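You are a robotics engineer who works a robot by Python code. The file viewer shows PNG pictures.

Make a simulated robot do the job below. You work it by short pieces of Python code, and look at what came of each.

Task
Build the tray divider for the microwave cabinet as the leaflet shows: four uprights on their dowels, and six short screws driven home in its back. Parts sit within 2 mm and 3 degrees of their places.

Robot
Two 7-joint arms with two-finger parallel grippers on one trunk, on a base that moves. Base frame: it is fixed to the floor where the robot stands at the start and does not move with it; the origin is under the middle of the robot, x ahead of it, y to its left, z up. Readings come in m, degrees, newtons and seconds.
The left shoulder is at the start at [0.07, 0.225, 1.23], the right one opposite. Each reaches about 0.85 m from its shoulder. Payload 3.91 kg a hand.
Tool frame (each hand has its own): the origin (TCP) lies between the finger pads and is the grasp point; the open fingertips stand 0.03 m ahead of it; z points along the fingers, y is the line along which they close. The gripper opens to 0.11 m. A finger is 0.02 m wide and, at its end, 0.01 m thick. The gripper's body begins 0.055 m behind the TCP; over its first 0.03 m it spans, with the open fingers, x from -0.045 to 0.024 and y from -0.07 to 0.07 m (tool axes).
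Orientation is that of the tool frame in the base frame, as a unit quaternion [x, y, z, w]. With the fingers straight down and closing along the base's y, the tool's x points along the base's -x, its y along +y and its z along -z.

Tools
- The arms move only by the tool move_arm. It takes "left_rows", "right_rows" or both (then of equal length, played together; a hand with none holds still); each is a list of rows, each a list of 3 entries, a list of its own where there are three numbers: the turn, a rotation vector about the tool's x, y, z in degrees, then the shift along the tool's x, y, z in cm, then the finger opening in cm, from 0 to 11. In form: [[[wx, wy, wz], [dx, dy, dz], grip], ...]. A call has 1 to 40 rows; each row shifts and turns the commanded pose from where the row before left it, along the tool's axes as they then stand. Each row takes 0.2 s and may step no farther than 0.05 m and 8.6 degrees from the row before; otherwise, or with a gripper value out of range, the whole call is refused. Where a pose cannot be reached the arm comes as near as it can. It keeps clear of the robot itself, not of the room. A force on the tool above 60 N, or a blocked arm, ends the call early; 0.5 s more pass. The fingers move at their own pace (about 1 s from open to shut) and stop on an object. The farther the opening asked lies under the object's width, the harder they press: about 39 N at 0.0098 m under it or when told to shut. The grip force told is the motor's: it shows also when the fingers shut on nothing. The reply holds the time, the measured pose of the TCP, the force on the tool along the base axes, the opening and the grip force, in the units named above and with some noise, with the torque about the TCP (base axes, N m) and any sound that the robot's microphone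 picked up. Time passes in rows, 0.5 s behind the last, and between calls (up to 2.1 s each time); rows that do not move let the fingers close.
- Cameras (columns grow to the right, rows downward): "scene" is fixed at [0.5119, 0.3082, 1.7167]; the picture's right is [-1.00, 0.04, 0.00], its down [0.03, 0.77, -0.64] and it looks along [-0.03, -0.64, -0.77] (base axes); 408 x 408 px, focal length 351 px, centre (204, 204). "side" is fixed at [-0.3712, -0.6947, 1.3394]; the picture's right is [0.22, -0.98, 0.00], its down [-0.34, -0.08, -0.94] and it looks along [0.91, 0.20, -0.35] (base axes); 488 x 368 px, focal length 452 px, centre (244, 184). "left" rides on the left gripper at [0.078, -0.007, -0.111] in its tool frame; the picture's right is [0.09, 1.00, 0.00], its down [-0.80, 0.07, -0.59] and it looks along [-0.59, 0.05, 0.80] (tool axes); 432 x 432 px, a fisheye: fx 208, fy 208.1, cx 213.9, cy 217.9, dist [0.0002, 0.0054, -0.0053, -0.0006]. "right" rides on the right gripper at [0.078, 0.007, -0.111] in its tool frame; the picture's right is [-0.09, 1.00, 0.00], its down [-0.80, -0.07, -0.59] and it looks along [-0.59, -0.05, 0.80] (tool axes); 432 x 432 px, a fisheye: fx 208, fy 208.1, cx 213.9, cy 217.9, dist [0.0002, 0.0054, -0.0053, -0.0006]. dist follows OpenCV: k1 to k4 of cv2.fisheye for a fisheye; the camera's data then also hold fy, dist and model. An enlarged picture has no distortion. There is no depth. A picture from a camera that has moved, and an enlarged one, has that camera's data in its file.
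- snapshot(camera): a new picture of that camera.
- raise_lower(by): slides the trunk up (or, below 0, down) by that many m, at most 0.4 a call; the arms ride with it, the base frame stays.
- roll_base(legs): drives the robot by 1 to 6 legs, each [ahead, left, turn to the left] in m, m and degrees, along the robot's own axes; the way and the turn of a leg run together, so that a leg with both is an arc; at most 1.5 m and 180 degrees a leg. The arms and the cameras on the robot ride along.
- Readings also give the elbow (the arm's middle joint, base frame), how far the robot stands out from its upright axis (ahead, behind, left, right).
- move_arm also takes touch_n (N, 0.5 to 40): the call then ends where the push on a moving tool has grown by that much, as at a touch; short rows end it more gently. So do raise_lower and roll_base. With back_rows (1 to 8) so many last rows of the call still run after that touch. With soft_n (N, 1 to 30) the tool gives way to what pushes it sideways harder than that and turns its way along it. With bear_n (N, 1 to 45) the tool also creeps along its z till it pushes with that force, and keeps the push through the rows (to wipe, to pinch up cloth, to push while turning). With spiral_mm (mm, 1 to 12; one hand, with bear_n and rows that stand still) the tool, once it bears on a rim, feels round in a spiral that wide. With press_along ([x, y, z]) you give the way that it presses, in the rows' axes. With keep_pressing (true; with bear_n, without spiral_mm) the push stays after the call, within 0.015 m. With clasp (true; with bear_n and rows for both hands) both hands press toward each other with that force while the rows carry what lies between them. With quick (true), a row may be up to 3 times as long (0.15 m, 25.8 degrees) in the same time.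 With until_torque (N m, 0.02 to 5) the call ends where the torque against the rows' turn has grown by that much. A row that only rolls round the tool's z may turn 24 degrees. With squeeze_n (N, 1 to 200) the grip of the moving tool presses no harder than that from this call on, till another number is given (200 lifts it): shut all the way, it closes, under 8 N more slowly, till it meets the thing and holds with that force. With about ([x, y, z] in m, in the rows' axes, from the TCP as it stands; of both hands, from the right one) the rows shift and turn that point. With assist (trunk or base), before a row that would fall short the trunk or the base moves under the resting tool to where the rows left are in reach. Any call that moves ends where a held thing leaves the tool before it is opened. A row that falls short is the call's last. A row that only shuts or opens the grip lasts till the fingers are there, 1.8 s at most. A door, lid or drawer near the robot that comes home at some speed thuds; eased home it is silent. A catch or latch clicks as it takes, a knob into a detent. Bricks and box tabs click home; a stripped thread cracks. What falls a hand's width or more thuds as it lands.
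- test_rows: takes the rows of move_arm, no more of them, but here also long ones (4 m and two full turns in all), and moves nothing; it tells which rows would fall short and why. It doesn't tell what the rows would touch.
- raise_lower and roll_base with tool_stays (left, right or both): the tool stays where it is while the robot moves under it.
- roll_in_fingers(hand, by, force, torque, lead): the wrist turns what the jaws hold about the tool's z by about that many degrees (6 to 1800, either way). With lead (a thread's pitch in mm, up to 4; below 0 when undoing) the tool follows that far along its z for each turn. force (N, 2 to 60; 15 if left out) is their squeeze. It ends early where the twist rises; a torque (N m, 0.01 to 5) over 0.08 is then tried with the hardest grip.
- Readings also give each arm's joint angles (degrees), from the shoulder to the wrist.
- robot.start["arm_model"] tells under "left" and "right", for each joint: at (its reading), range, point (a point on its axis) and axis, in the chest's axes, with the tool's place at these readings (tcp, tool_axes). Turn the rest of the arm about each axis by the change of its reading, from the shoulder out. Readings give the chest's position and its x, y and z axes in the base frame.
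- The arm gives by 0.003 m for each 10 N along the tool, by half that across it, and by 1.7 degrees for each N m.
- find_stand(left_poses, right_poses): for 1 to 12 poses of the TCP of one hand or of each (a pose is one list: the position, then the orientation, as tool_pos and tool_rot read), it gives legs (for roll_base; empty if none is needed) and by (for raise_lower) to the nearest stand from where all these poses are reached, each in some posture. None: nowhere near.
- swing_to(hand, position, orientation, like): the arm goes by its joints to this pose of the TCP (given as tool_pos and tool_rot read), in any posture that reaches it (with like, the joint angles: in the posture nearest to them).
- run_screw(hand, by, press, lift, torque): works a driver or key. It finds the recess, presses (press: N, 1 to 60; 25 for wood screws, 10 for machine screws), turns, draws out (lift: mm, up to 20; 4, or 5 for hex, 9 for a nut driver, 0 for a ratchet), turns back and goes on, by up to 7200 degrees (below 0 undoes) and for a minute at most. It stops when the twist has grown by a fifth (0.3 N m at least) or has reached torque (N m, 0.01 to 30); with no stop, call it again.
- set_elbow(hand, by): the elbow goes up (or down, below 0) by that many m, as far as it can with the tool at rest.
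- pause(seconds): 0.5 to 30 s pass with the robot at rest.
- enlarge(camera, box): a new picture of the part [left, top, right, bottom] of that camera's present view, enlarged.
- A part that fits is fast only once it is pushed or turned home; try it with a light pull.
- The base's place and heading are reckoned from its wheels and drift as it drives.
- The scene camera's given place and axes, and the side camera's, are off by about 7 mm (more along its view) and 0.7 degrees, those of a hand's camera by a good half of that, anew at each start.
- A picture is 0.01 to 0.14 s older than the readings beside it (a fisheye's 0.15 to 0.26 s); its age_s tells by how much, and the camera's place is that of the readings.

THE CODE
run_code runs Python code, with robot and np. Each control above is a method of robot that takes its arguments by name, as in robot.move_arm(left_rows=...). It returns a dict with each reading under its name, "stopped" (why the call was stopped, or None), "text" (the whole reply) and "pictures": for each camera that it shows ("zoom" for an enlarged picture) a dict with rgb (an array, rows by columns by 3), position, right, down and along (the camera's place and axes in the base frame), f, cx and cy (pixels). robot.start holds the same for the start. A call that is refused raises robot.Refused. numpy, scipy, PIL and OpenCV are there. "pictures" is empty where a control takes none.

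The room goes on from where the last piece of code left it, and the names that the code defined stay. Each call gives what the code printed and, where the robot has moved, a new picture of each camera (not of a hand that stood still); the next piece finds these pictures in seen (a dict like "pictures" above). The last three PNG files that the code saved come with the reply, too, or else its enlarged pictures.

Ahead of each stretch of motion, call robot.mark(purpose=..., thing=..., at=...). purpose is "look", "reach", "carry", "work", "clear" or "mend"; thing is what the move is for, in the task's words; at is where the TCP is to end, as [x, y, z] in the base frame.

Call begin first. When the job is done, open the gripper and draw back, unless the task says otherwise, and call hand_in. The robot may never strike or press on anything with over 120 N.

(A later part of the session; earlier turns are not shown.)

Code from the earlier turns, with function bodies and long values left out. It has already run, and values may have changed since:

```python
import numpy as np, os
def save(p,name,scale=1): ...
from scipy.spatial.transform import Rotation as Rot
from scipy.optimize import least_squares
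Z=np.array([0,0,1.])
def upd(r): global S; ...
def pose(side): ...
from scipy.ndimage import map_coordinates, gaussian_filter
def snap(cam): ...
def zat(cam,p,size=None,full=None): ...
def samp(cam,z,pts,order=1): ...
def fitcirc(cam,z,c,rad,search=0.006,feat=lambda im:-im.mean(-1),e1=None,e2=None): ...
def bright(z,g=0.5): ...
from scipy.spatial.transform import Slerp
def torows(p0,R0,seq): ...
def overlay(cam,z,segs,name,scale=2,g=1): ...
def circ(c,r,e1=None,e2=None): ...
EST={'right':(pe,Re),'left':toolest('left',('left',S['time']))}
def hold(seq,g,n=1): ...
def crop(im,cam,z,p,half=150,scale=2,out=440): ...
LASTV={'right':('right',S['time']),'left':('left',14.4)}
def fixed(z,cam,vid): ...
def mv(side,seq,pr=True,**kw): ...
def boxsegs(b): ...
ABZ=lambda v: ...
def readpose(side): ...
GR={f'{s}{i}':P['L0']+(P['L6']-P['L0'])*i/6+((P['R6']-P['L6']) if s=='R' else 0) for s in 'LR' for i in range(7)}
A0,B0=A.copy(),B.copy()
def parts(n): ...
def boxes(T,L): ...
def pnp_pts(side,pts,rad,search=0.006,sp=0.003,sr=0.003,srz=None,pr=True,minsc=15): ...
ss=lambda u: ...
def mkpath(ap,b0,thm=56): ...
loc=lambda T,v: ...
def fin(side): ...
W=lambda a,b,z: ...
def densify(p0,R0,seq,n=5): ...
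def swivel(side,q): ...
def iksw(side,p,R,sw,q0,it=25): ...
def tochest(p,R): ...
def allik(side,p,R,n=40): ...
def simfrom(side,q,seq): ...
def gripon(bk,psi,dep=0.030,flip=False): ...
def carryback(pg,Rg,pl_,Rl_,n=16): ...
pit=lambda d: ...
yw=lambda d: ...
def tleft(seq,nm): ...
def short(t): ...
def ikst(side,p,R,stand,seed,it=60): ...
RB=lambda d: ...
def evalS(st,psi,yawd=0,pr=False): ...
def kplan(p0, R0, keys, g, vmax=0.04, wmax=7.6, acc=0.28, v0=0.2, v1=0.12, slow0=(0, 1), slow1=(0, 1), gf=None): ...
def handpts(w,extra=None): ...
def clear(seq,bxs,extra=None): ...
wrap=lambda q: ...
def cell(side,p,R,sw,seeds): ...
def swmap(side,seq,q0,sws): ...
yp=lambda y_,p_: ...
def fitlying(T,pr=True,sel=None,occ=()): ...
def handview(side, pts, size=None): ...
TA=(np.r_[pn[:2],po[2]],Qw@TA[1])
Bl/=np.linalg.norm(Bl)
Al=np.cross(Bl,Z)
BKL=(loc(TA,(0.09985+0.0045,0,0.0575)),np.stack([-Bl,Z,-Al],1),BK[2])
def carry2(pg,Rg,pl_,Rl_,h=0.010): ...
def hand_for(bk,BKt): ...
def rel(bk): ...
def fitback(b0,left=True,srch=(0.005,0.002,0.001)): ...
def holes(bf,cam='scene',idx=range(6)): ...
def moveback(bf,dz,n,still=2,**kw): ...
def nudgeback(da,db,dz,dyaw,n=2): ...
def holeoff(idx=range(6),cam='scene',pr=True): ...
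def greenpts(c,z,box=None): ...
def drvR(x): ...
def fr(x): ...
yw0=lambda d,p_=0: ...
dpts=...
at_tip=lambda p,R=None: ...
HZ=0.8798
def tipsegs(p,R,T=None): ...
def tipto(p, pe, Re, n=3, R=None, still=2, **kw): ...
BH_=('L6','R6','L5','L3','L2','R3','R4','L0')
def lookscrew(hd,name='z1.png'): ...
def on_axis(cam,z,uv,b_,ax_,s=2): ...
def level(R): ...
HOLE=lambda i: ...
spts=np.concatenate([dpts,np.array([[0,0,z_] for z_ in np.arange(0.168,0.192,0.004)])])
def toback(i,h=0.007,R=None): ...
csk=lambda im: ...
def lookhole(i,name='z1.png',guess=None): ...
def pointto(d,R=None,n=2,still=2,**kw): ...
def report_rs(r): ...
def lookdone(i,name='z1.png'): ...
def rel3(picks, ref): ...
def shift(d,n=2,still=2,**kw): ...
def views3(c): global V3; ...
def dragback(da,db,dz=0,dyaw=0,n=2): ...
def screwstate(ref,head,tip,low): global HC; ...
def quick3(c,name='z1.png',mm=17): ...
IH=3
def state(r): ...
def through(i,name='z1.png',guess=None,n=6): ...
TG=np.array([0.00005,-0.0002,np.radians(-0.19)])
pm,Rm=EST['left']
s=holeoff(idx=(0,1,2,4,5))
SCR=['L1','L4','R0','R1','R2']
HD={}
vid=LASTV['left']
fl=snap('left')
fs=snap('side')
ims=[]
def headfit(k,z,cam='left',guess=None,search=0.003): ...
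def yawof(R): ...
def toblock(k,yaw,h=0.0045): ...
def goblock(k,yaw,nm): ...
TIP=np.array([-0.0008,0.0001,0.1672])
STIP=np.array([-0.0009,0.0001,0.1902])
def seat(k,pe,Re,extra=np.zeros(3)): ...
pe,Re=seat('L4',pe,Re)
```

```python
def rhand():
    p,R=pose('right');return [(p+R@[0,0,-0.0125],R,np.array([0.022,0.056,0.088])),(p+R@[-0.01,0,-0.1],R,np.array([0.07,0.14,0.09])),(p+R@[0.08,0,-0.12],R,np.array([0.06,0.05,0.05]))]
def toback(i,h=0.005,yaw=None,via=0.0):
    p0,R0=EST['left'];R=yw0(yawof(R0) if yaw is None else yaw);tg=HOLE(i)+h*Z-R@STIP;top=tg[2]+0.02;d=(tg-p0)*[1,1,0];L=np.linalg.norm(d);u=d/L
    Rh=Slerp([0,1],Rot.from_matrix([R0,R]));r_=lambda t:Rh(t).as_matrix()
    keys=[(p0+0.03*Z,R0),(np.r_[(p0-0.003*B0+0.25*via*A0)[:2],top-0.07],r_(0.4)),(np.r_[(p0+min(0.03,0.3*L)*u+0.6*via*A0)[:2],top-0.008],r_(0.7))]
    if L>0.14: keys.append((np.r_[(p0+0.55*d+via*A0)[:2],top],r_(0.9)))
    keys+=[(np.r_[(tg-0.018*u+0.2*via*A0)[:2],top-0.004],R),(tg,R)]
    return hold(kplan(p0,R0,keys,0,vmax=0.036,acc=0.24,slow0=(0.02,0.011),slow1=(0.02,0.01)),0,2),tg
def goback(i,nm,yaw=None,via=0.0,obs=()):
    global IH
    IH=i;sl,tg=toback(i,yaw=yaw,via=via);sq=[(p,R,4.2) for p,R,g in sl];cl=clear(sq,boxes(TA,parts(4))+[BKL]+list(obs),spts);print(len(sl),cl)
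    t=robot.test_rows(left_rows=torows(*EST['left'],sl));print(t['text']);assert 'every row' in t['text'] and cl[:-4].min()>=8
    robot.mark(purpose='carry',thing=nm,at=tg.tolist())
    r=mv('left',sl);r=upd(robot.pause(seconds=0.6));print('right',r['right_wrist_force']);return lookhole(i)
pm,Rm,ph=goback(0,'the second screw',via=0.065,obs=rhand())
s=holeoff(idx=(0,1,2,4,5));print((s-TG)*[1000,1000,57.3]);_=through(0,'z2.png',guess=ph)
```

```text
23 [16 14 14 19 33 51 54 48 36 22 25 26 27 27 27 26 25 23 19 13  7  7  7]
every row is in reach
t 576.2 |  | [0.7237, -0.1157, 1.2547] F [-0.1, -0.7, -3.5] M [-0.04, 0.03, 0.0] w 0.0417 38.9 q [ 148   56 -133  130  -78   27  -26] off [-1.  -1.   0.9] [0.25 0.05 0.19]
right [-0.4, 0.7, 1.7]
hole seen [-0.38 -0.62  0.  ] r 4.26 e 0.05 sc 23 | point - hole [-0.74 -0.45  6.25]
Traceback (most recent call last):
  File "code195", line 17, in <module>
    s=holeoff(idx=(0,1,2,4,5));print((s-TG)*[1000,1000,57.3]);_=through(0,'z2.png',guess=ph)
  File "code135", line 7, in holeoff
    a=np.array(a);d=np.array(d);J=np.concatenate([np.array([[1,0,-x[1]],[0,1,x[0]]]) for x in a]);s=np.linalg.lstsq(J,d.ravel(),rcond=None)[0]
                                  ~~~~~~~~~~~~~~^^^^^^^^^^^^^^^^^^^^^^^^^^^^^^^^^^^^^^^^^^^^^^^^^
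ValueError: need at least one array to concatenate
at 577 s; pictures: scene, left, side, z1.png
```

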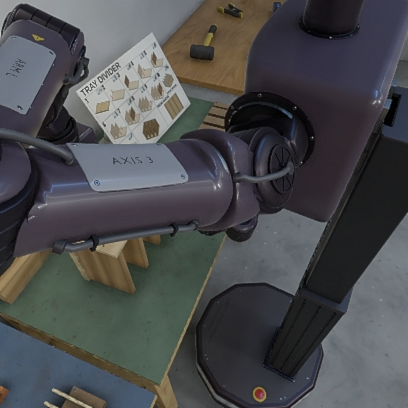

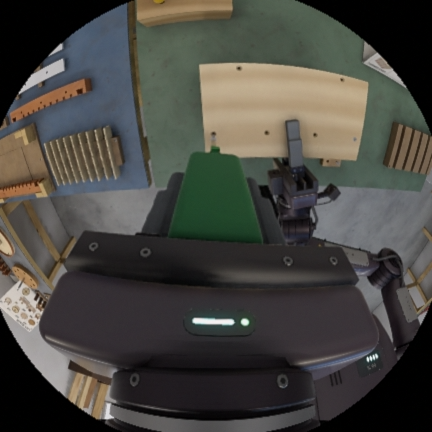

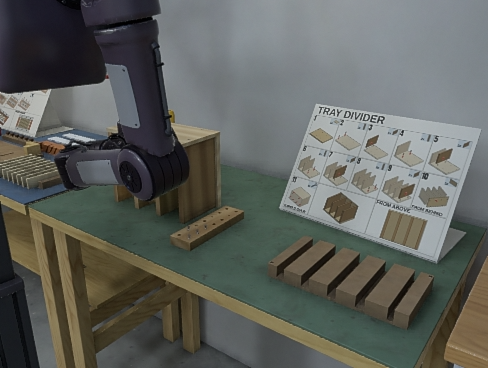

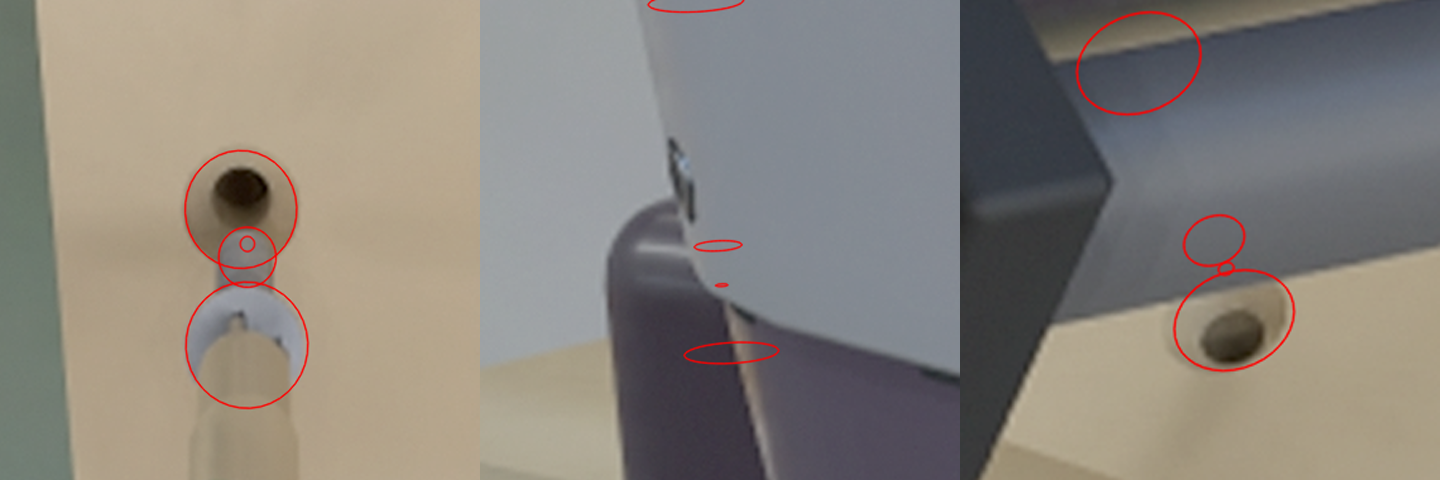

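```python
_=through(0,'z2.png',guess=ph)
```

```text
r 4.27 e 0.03
at 577 s; pictures: z2.png
```

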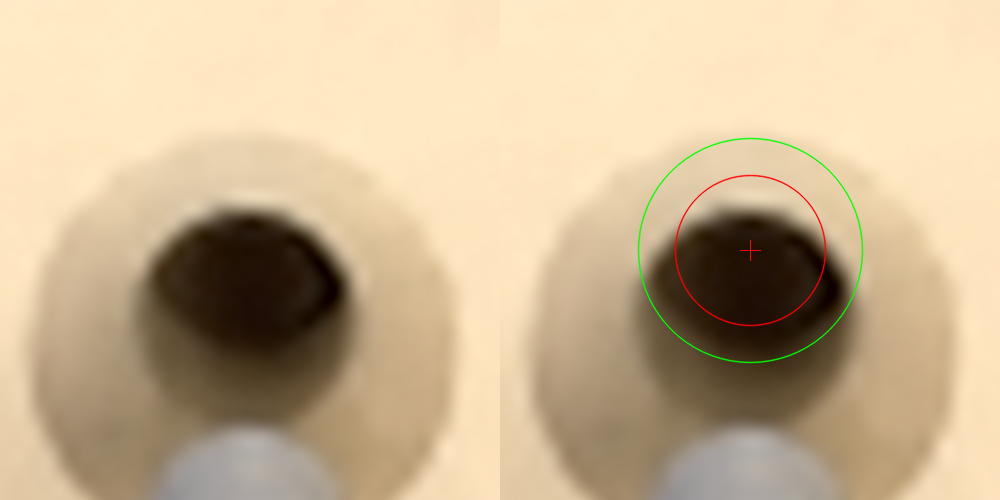

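```python
def bitstate():
    pm,Rm=readpose('left');return pm,Rm,(pm+Rm@TIP-HOLE(IH))
def insert(ph,pm,Rm,aim=np.zeros(3)):
    p0,R0=EST['left'];d=ph+aim-(pm+Rm@STIP);dl=d*[1,1,0];h=-d[2]*1000
    robot.mark(purpose='carry',thing='a screw, set in its hole',at=(HOLE(IH)-0.0117*Z-Rm@STIP).tolist())
    seq=[(p0+dl-x/1000*Z,R0,0) for x in(0.25*h,0.7*h,h+1.5,h+4.5,h+7.5,h+9.5,h+11,h+12,h+13,h+14,h+15)]
    r=mv('left',seq,touch_n=2.5)
    pm,Rm,b=bitstate();EST['left']=(np.r_[seq[-1][0][:2],pm[2]],R0)
    print('bit',ABZ(b),'point',ABZ(pm+Rm@STIP-HOLE(IH)));quick3(HOLE(IH)+0.008*Z);return (pm+Rm@STIP-HOLE(IH))[2]
dep=insert(ph,pm,Rm,aim=-0.0003*Al)
```

```text
t 579.0 | stopped in row 9 (left hand): the force on the tool changed  | [0.7241, -0.1133, 1.2389] F [-0.9, -0.4, -3.2] M [0.02, -0.06, 0.0] w 0.0417 39.0 q [ 146   56 -134  130  -77   25  -26] off [-1.2  1.2  6.3] [0.25 0.05 0.07]
bit [-1.23  1.47 12.88] point [ -1.37   1.54 -10.12]
at 579 s; pictures: scene, left, side, z1.png
```

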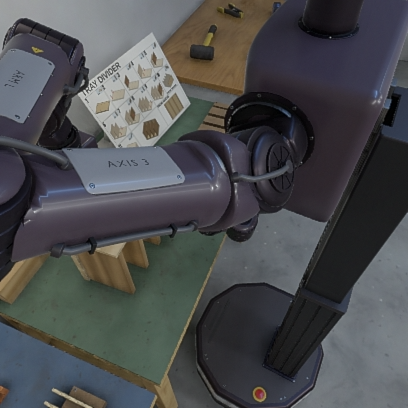

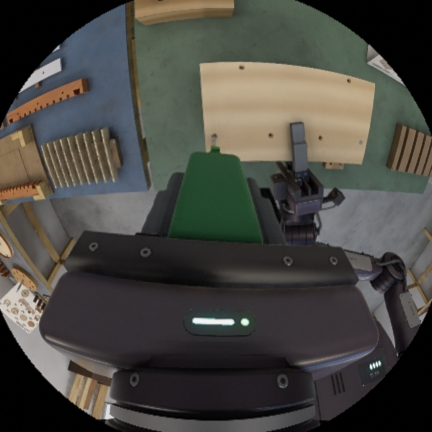

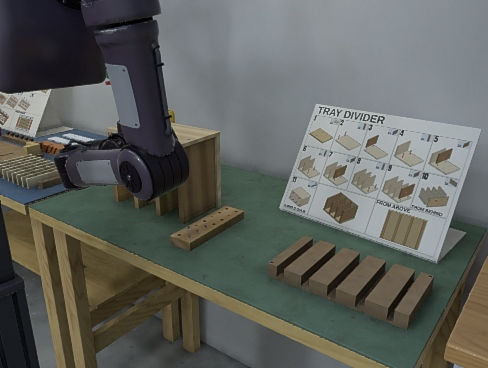

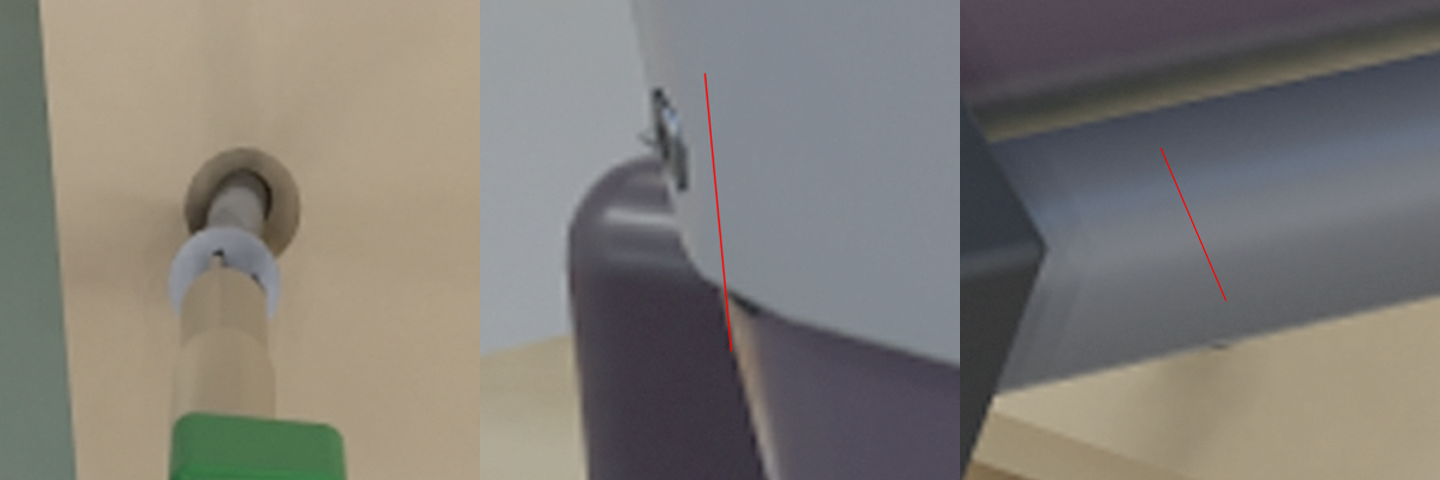

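```python
def holefit(guess,zl=None):
    # rim of the countersink from its visible far half
    zl=zl or handview('left',[guess],24)[0][1];pm,Rm=readpose('left');ex=Rm[:,0]*[1,1,0];ex/=np.linalg.norm(ex);ey=np.cross(ex,Z);c=np.array(guess,float)
    an=np.radians(np.linspace(-95,95,39));U=np.cos(an)[:,None]*ex+np.sin(an)[:,None]*ey
    for w in(0.0022,0.0012,0.0007):
        rs=0.00425+np.linspace(-w,w,41);pr=samp('left',zl,c+U[:,None]*rs[None,:,None]);bg=np.median(samp('left',zl,c+U*0.0075),0)
        dv=np.abs(pr-bg).sum(-1);dv=np.minimum(dv,np.percentile(dv[:,:8],50));g=gaussian_filter(-np.gradient(dv,axis=1),(0,1.5));r_=rs[g.argmax(1)];E=c+U*r_[:,None]
        s=least_squares(lambda x:(np.linalg.norm(E[:,:2]-x,axis=1)-0.00425)/0.0001,c[:2],loss='cauchy',x_scale=0.001);c=np.r_[s.x,c[2]]
    return c,np.median(np.abs(s.fun))*0.1,zl
def bitoff(guess,name='z1.png'):
    c,e,zl=holefit(guess);pm,Rm=readpose('left');b=pm+Rm@TIP;print('hole fit',ABZ(c-HOLE(IH)),'e %.2f'%e,'bit - hole',ABZ(b-c))
    save(crop(overlay('left',zl,[circ(c,0.00425),circ(b-0.002*Rm[:,2],0.004)],None,2,0.7),'left',zl,c+0.006*Z,250,2,500),name);return c,b-c
ph,b=bitoff(ph)
p0,R0=EST['left'];dl=(-b-0.0003*Al)*[1,1,0]
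seq=[(p0+dl*0.6,R0,0),(p0+dl,R0,0)]+[(p0+dl-x/1000*Z,R0,0) for x in(0.7,1.4,2.1,2.8,3.5,4.2)]
r=mv('left',seq,touch_n=3);pm,Rm,b=bitstate();EST['left']=(np.r_[seq[-1][0][:2],pm[2]],R0)
ph,b=bitoff(ph)
```

```text
hole fit [-0.53  0.29  0.  ] e 0.02 bit - hole [-0.7   1.18 12.88]
t 580.3 | stopped in row 4 (left hand): the force on the tool changed  | [0.7221, -0.1157, 1.2383] F [0.1, -0.1, -2.5] M [0.02, -0.02, -0.01] w 0.0417 38.9 q [ 145   56 -133  130  -76   25  -25] off [-3.1 -0.   3.8] [0.25 0.05 0.19]
hole fit [-0.67 -1.08  0.  ] e 0.03 bit - hole [-0.84 -0.22 12.83]
at 580 s; pictures: scene, side, z1.png
```

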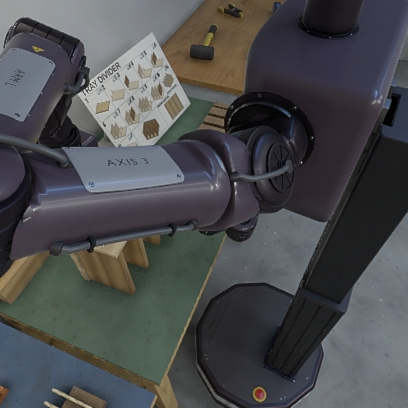

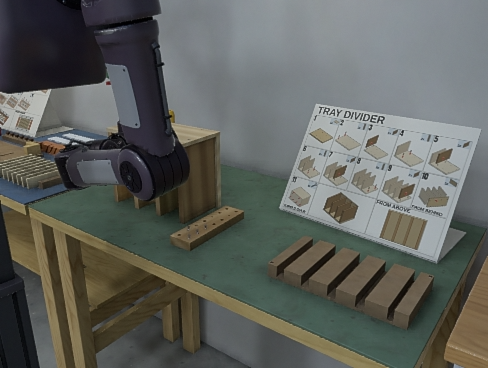

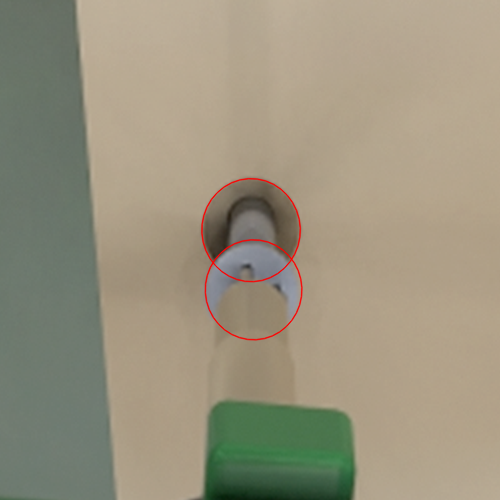

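```python
f=snap('right')
z=zat('right',HOLE(1)-0.02*Al-0.009*Z,size=70,full=f);save(bright(z,0.55),'z1.png',2)
z=zat('scene',loc(TA,(0.08,0.135,0.06)),size=68);save(overlay('scene',z,boxsegs(BKL)[:0],None,2,0.8),'z2.png')
fl=snap('left');pts={}
for i in(1,2,3,4,5):
    z=handview('left',[HOLE(i)],24)[0][1]
    p,r_,e,sc=fitcirc('left',z,HOLE(i),0.0042,0.004,feat=(lambda im:np.minimum(csk(im),45)));print(i,ABZ(p-HOLE(i)),'r %.2f e %.2f'%(r_*1000,e*1000))
z=handview('left',[HOLE(4)],110)[0][1];save(overlay('left',z,[],None,2,0.8),'z3.png')
```

```text
1 [-0.88 -0.94  0.  ] r 4.26 e 0.02
2 [-1.12 -0.78  0.  ] r 4.26 e 0.02
3 [-1.35 -0.62  0.  ] r 4.29 e 0.03
4 [-1.07 -1.33  0.  ] r 4.05 e 0.03
5 [-1.52 -1.03  0.  ] r 4.19 e 0.02
at 580 s; pictures: z1.png, z2.png, z3.png
```

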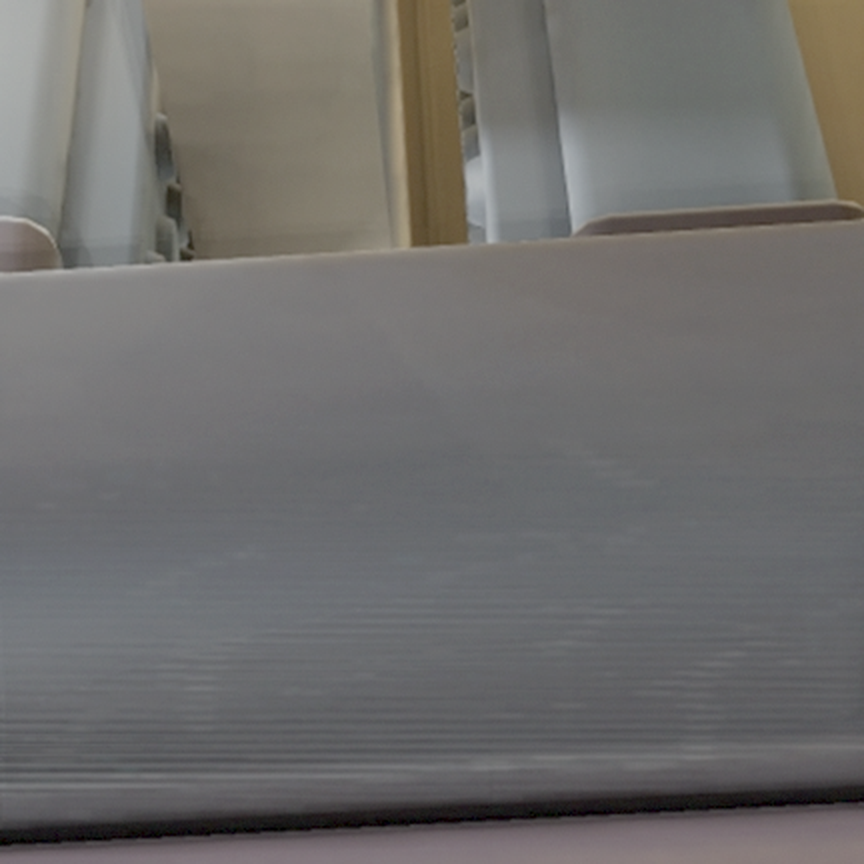

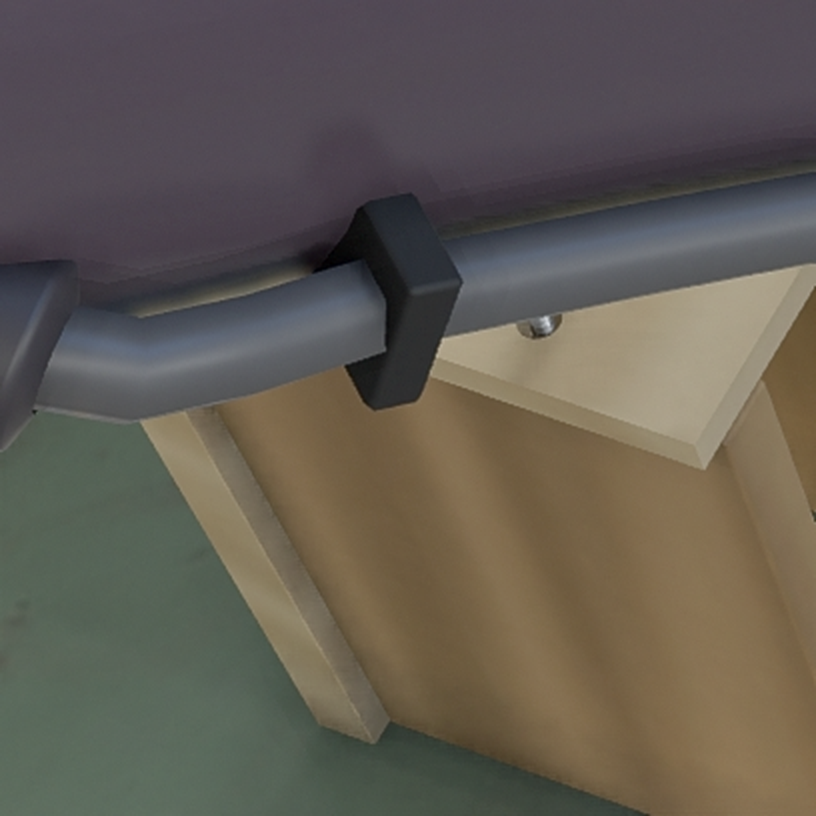

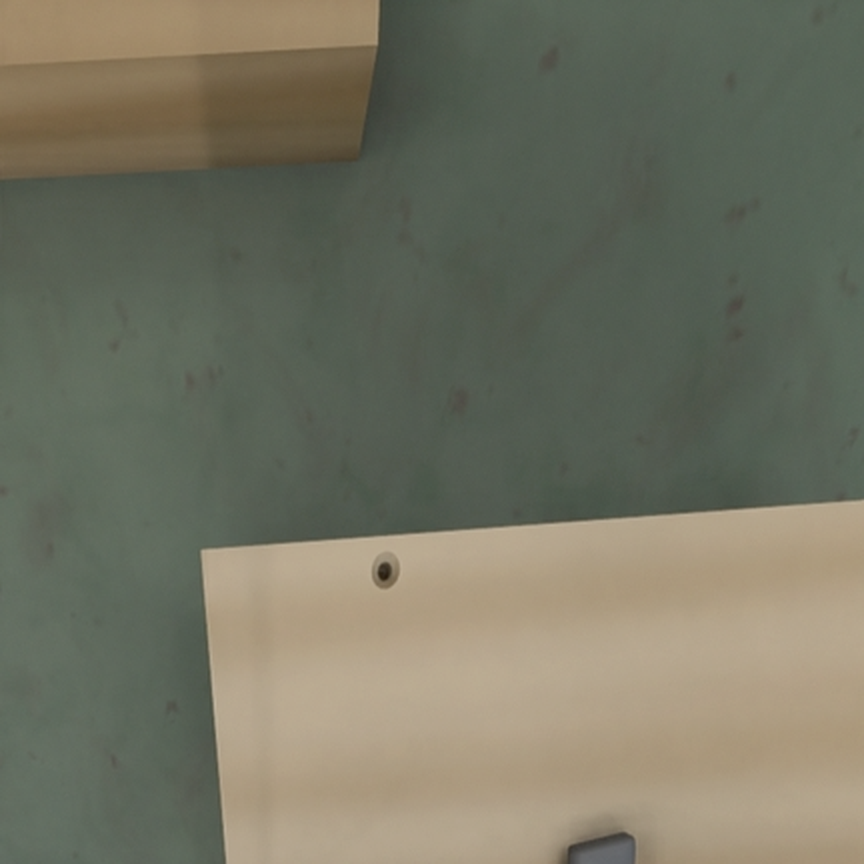

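```python
_=through(4,'z1.png',guess=HOLE(4)-0.001*Al-0.0013*Bl)
c=loc(TA,(0.1,0.125,0.13));z=zat('scene',c,size=24)
save(np.hstack([overlay('scene',z,[],None,2,0.8),overlay('scene',z,boxsegs(BKL)+boxsegs(boxes(TA,parts(4))[1]),None,2,0.8)]),'z2.png')
```

```text
r 4.05 e 0.03
at 580 s; pictures: z1.png, z2.png
```

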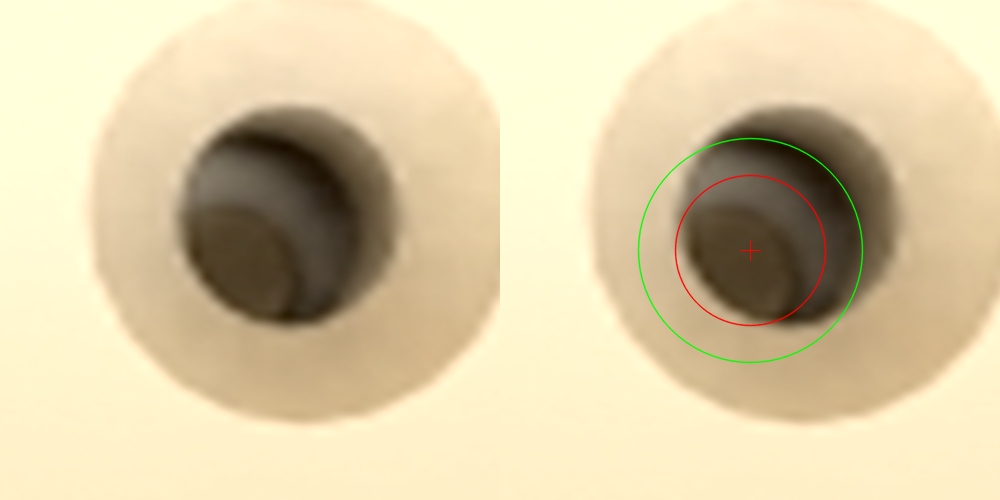

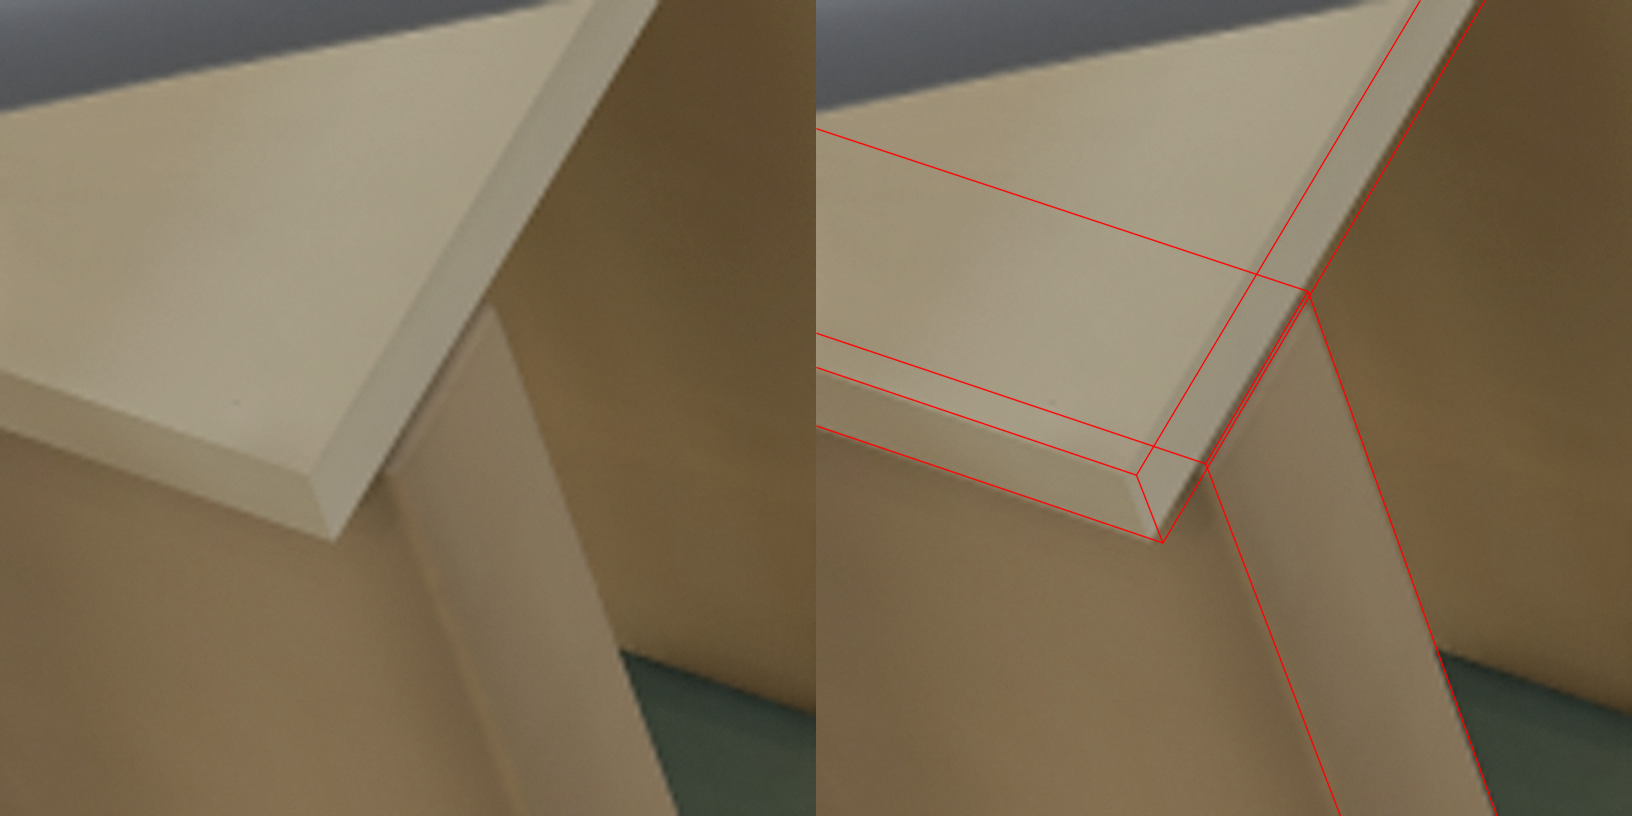

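```python
p0,R0=EST['left'];dl=0.0016*Al+0.0002*Bl
robot.mark(purpose='work',thing='the second screw, started in its pilot hole',at=(HOLE(0)+0.007*Z-Rm@TIP).tolist())
seq=[(p0+dl*0.5,R0,0),(p0+dl,R0,0)]+[(p0+dl-x/1000*Z,R0,0) for x in(0.8,1.6,2.4)]
r=mv('left',hold(seq,0,3));EST['left']=seq[-1][:2];print(r.get('left_mean force'));ph,b=bitoff(ph)
```

```text
t 582.0 |  | [0.7256, -0.1151, 1.2375] F [0.2, -0.5, 1.2] M [-0.03, -0.05, 0.0] w 0.0417 38.9 q [ 145   56 -134  130  -76   24  -26] off [-1.1  1.   1.3] [ 0.08 -0.14  0.07]
[-0.04, -0.05, 3.01]
hole fit [0.16 0.3  0.  ] e 0.03 bit - hole [ 1.74 -0.04 11.53]
at 582 s; pictures: scene, left, side, z1.png
```

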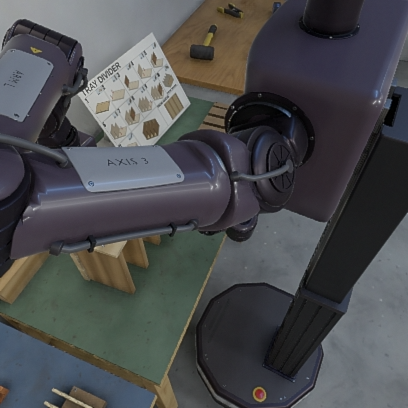

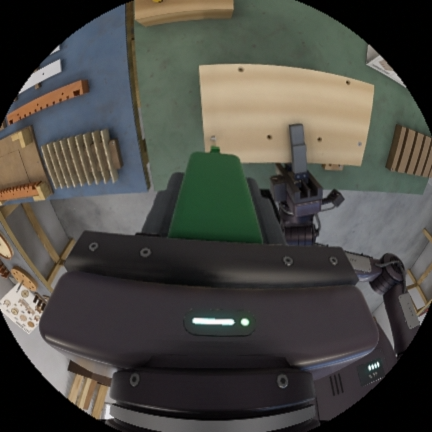

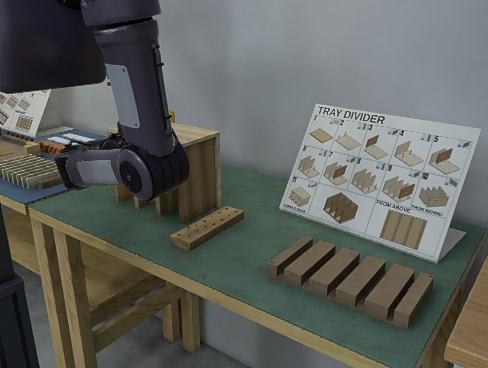

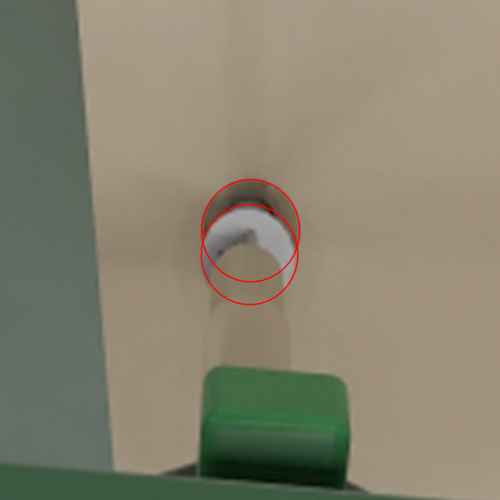

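```python
import inspect
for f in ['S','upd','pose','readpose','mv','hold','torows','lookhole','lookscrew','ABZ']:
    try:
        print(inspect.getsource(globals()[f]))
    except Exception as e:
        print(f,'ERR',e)
print(EST['left'],readpose('left'))
print(bitoff(ph)); quick3(HOLE(IH)+0.008*Z,'z2.png')
```

```text
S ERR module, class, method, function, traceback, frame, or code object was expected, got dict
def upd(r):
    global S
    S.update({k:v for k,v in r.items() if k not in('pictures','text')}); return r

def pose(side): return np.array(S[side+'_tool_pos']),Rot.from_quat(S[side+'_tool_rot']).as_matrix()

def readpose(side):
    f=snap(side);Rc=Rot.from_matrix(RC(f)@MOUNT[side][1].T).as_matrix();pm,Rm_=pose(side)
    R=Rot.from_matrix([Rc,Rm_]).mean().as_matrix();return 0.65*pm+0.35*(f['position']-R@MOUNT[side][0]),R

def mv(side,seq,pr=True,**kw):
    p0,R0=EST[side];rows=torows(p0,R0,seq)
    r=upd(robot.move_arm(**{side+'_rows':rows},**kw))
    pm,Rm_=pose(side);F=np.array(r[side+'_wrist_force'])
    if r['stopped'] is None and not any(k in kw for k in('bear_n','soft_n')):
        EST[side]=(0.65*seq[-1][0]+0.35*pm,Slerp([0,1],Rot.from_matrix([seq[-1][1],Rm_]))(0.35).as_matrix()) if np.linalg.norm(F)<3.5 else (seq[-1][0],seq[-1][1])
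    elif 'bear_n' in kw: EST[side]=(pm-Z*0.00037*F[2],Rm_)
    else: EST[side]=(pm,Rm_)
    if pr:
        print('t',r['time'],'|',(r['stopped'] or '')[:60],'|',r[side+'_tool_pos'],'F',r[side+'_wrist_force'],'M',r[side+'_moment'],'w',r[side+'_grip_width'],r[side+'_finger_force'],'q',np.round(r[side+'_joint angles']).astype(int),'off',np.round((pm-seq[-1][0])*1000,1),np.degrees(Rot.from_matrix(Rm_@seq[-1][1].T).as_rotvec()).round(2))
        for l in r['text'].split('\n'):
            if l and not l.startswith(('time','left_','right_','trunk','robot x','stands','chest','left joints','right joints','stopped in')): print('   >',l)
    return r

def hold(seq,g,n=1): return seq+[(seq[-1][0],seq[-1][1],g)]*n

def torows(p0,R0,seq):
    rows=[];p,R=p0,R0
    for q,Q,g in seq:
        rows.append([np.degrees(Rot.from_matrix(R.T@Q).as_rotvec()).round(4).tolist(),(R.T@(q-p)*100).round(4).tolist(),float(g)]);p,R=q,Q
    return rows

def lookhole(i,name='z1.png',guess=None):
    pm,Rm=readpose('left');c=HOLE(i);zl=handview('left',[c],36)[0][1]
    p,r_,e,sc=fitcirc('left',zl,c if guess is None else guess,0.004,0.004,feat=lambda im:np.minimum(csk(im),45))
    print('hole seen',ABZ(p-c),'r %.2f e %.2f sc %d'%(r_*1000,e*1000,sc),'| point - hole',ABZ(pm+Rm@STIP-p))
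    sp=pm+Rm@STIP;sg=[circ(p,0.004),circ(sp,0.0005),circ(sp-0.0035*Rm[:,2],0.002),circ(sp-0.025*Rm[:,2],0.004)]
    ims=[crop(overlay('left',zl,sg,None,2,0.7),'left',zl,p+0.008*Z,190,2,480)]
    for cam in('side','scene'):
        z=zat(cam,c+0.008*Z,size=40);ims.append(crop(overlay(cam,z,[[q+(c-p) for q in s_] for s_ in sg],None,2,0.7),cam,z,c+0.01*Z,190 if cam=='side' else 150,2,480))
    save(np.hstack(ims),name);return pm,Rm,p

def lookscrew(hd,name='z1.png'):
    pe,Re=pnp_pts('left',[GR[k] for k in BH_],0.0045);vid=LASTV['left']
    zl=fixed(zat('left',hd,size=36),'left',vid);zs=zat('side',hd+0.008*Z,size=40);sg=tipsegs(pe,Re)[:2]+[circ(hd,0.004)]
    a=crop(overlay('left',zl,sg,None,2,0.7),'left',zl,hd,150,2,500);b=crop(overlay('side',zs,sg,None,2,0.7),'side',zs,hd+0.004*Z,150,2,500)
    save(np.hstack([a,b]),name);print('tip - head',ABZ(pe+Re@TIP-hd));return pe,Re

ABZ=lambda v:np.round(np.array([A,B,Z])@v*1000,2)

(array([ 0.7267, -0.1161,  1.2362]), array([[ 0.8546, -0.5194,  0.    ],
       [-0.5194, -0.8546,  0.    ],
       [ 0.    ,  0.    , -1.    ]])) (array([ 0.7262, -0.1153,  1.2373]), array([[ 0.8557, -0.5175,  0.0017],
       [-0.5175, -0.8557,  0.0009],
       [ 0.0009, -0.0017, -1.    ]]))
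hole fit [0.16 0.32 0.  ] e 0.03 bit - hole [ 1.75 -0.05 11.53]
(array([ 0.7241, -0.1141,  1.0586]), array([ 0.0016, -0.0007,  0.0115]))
at 582 s; pictures: z1.png, z2.png
```

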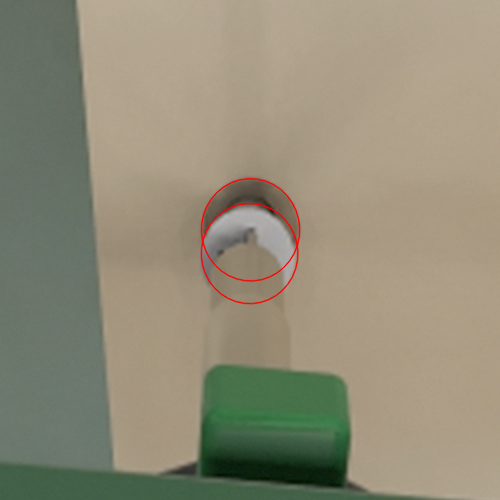

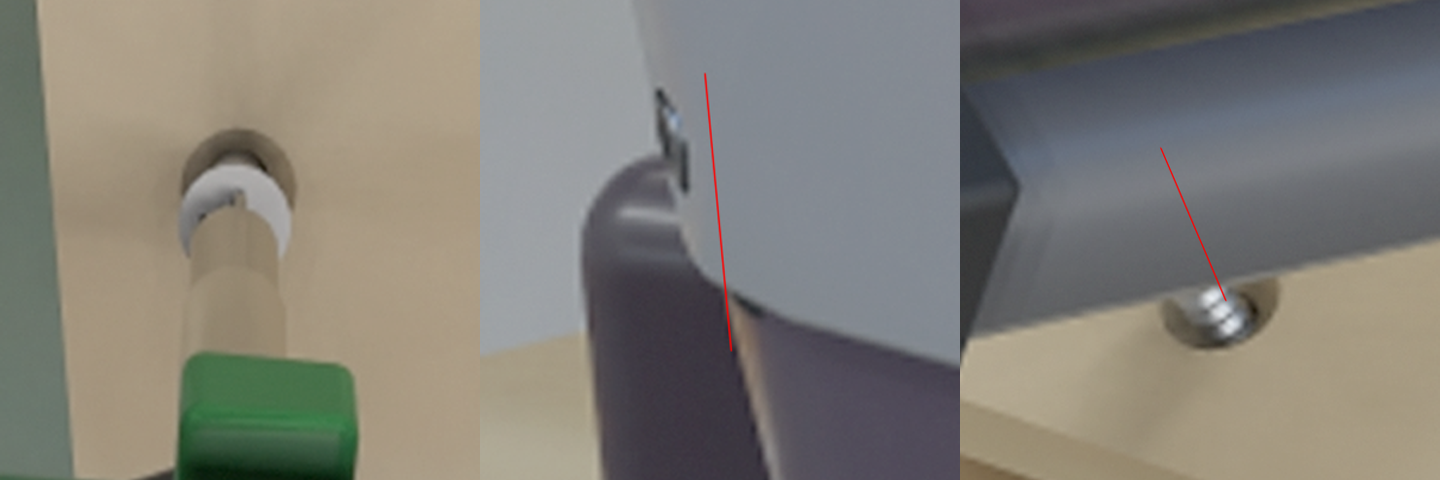

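```python
robot.mark(purpose='work',thing='the second screw, stood upright and started',at=(EST['left'][0]-0.0015*Al-0.0005*Z).tolist())
r=shift(-0.0015*Al-0.0005*Z,n=3,still=3);state(r);print('right',r['right_wrist_force'])
c,o=bitoff(ph);quick3(HOLE(IH)+0.008*Z,'z2.png')
```

```text
t 583.3 |  | [0.7244, -0.1159, 1.2363] F [0.3, 0.2, -0.4] M [-0.06, -0.05, -0.05] w 0.0417 39.2 q [ 145   56 -133  130  -76   24  -25] off [-1.  -0.4  0.6] [ 0.22 -0.06  0.07]
mean F [0.55, -0.15, -0.58] M [-0.06, -0.05, -0.05] bit [ 0.49 -0.4  10.34] cmd [ 1.03 -0.55  9.93]
right [-0.5, 0.2, -0.3]
hole fit [-0.44 -0.71  0.  ] e 0.03 bit - hole [ 0.94  0.31 10.34]
at 583 s; pictures: scene, side, z1.png, z2.png
```

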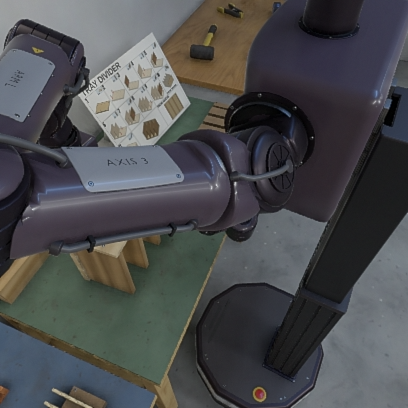

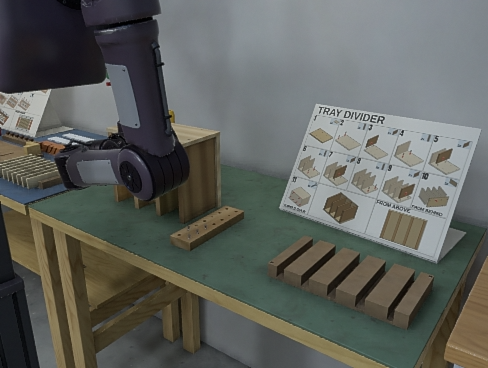

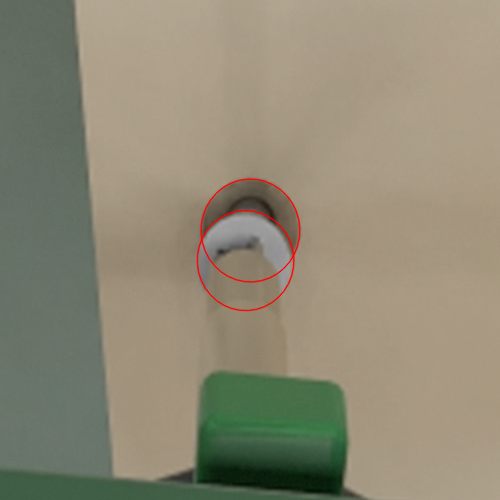

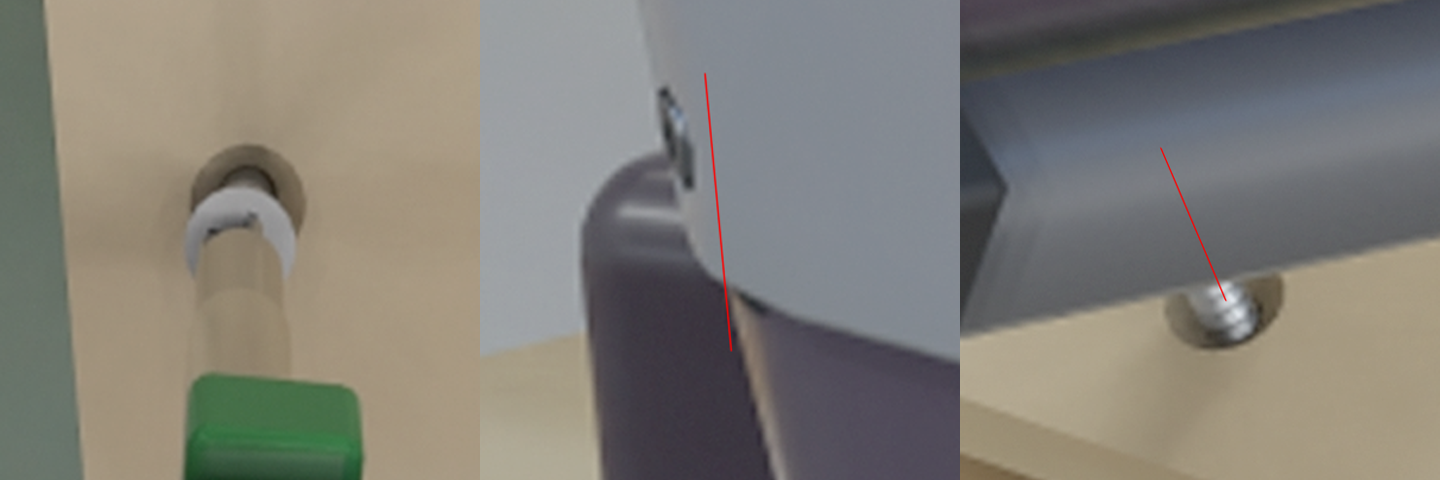

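```python
robot.mark(purpose='work',thing='the second screw, started in its pilot',at=(EST['left'][0]-0.0006*Al-0.005*Z).tolist())
p0,R0=EST['left'];seq=[(p0-0.0006*Al*min(1,2*t)-0.005*t*Z,R0,0) for t in (0.25,0.5,0.75,1)]
r=mv('left',hold(seq,0,4));EST['left']=seq[-1][:2];state(r);print('right',r['right_wrist_force'])
c,o=bitoff(c);quick3(HOLE(IH)+0.008*Z,'z2.png')
```

```text
t 585.1 |  | [0.7245, -0.1152, 1.2349] F [1.0, -1.5, 6.0] M [-0.1, -0.21, 0.0] w 0.0417 38.9 q [ 145   56 -134  130  -76   24  -25] off [-0.3  0.1  4.2] [-0.12 -0.44  0.33]
mean F [0.6, -0.77, 9.19] M [-0.1, -0.21, 0.0] bit [ 1.2  -0.69  9.4 ] cmd [ 0.43 -0.55  4.93]
right [-0.5, -0.7, 0.4]
hole fit [-2.7   0.27  0.  ] e 0.07 bit - hole [ 3.81 -0.97  9.37]
at 590 s; pictures: scene, side, z1.png, z2.png
```

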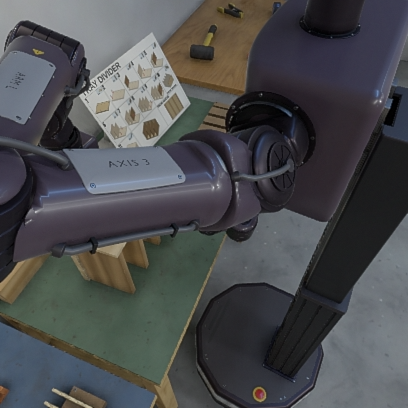

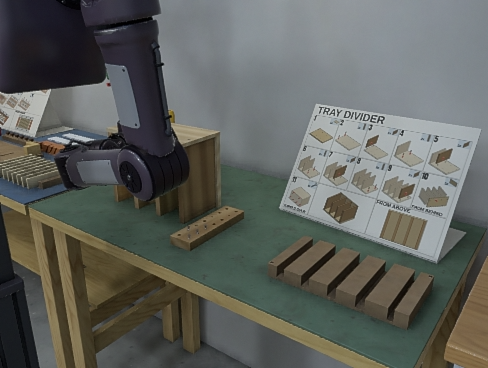

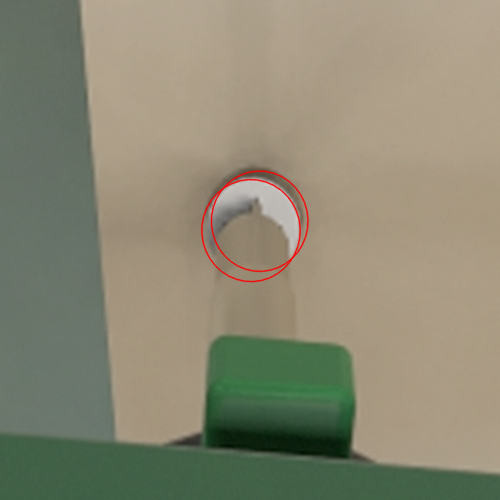

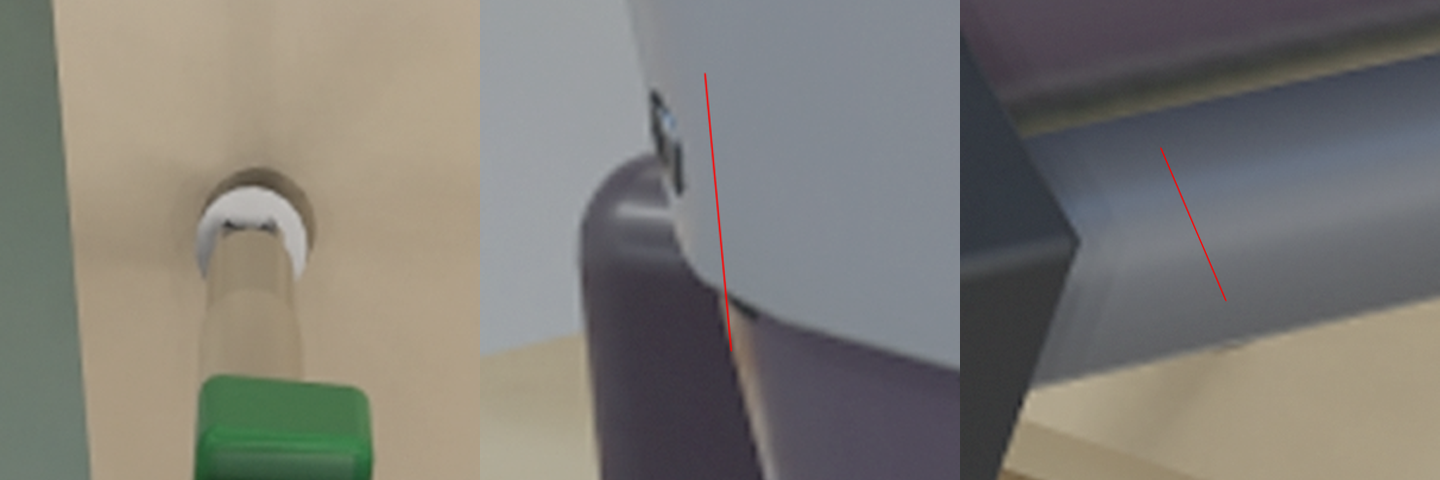

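```python
robot.mark(purpose='mend',thing='the second screw, which leans',at=(EST['left'][0]+0.0045*Z).tolist())
r=shift(0.0045*Z,n=2,still=3);state(r);print('right',r['right_wrist_force'],r['right_tool_pos'])
c,o=bitoff(c);quick3(HOLE(IH)+0.008*Z,'z2.png')
```

```text
t 592.0 |  | [0.7248, -0.1154, 1.2353] F [0.3, -0.7, -2.9] M [0.0, 0.03, -0.02] w 0.0417 38.8 q [ 145   56 -133  130  -76   24  -26] off [ 0.  -0.1  0.1] [0.03 0.11 0.19]
mean F [0.1, -1.0, -2.86] M [0.0, 0.03, -0.02] bit [-0.34 -0.62  9.84] cmd [ 0.43 -0.55  9.43]
right [-0.1, 1.0, -0.2] [0.6692, -0.2255, 1.0536]
hole fit [-1.11 -1.08  0.  ] e 0.03 bit - hole [0.76 0.46 9.84]
at 592 s; pictures: scene, side, z1.png, z2.png
```

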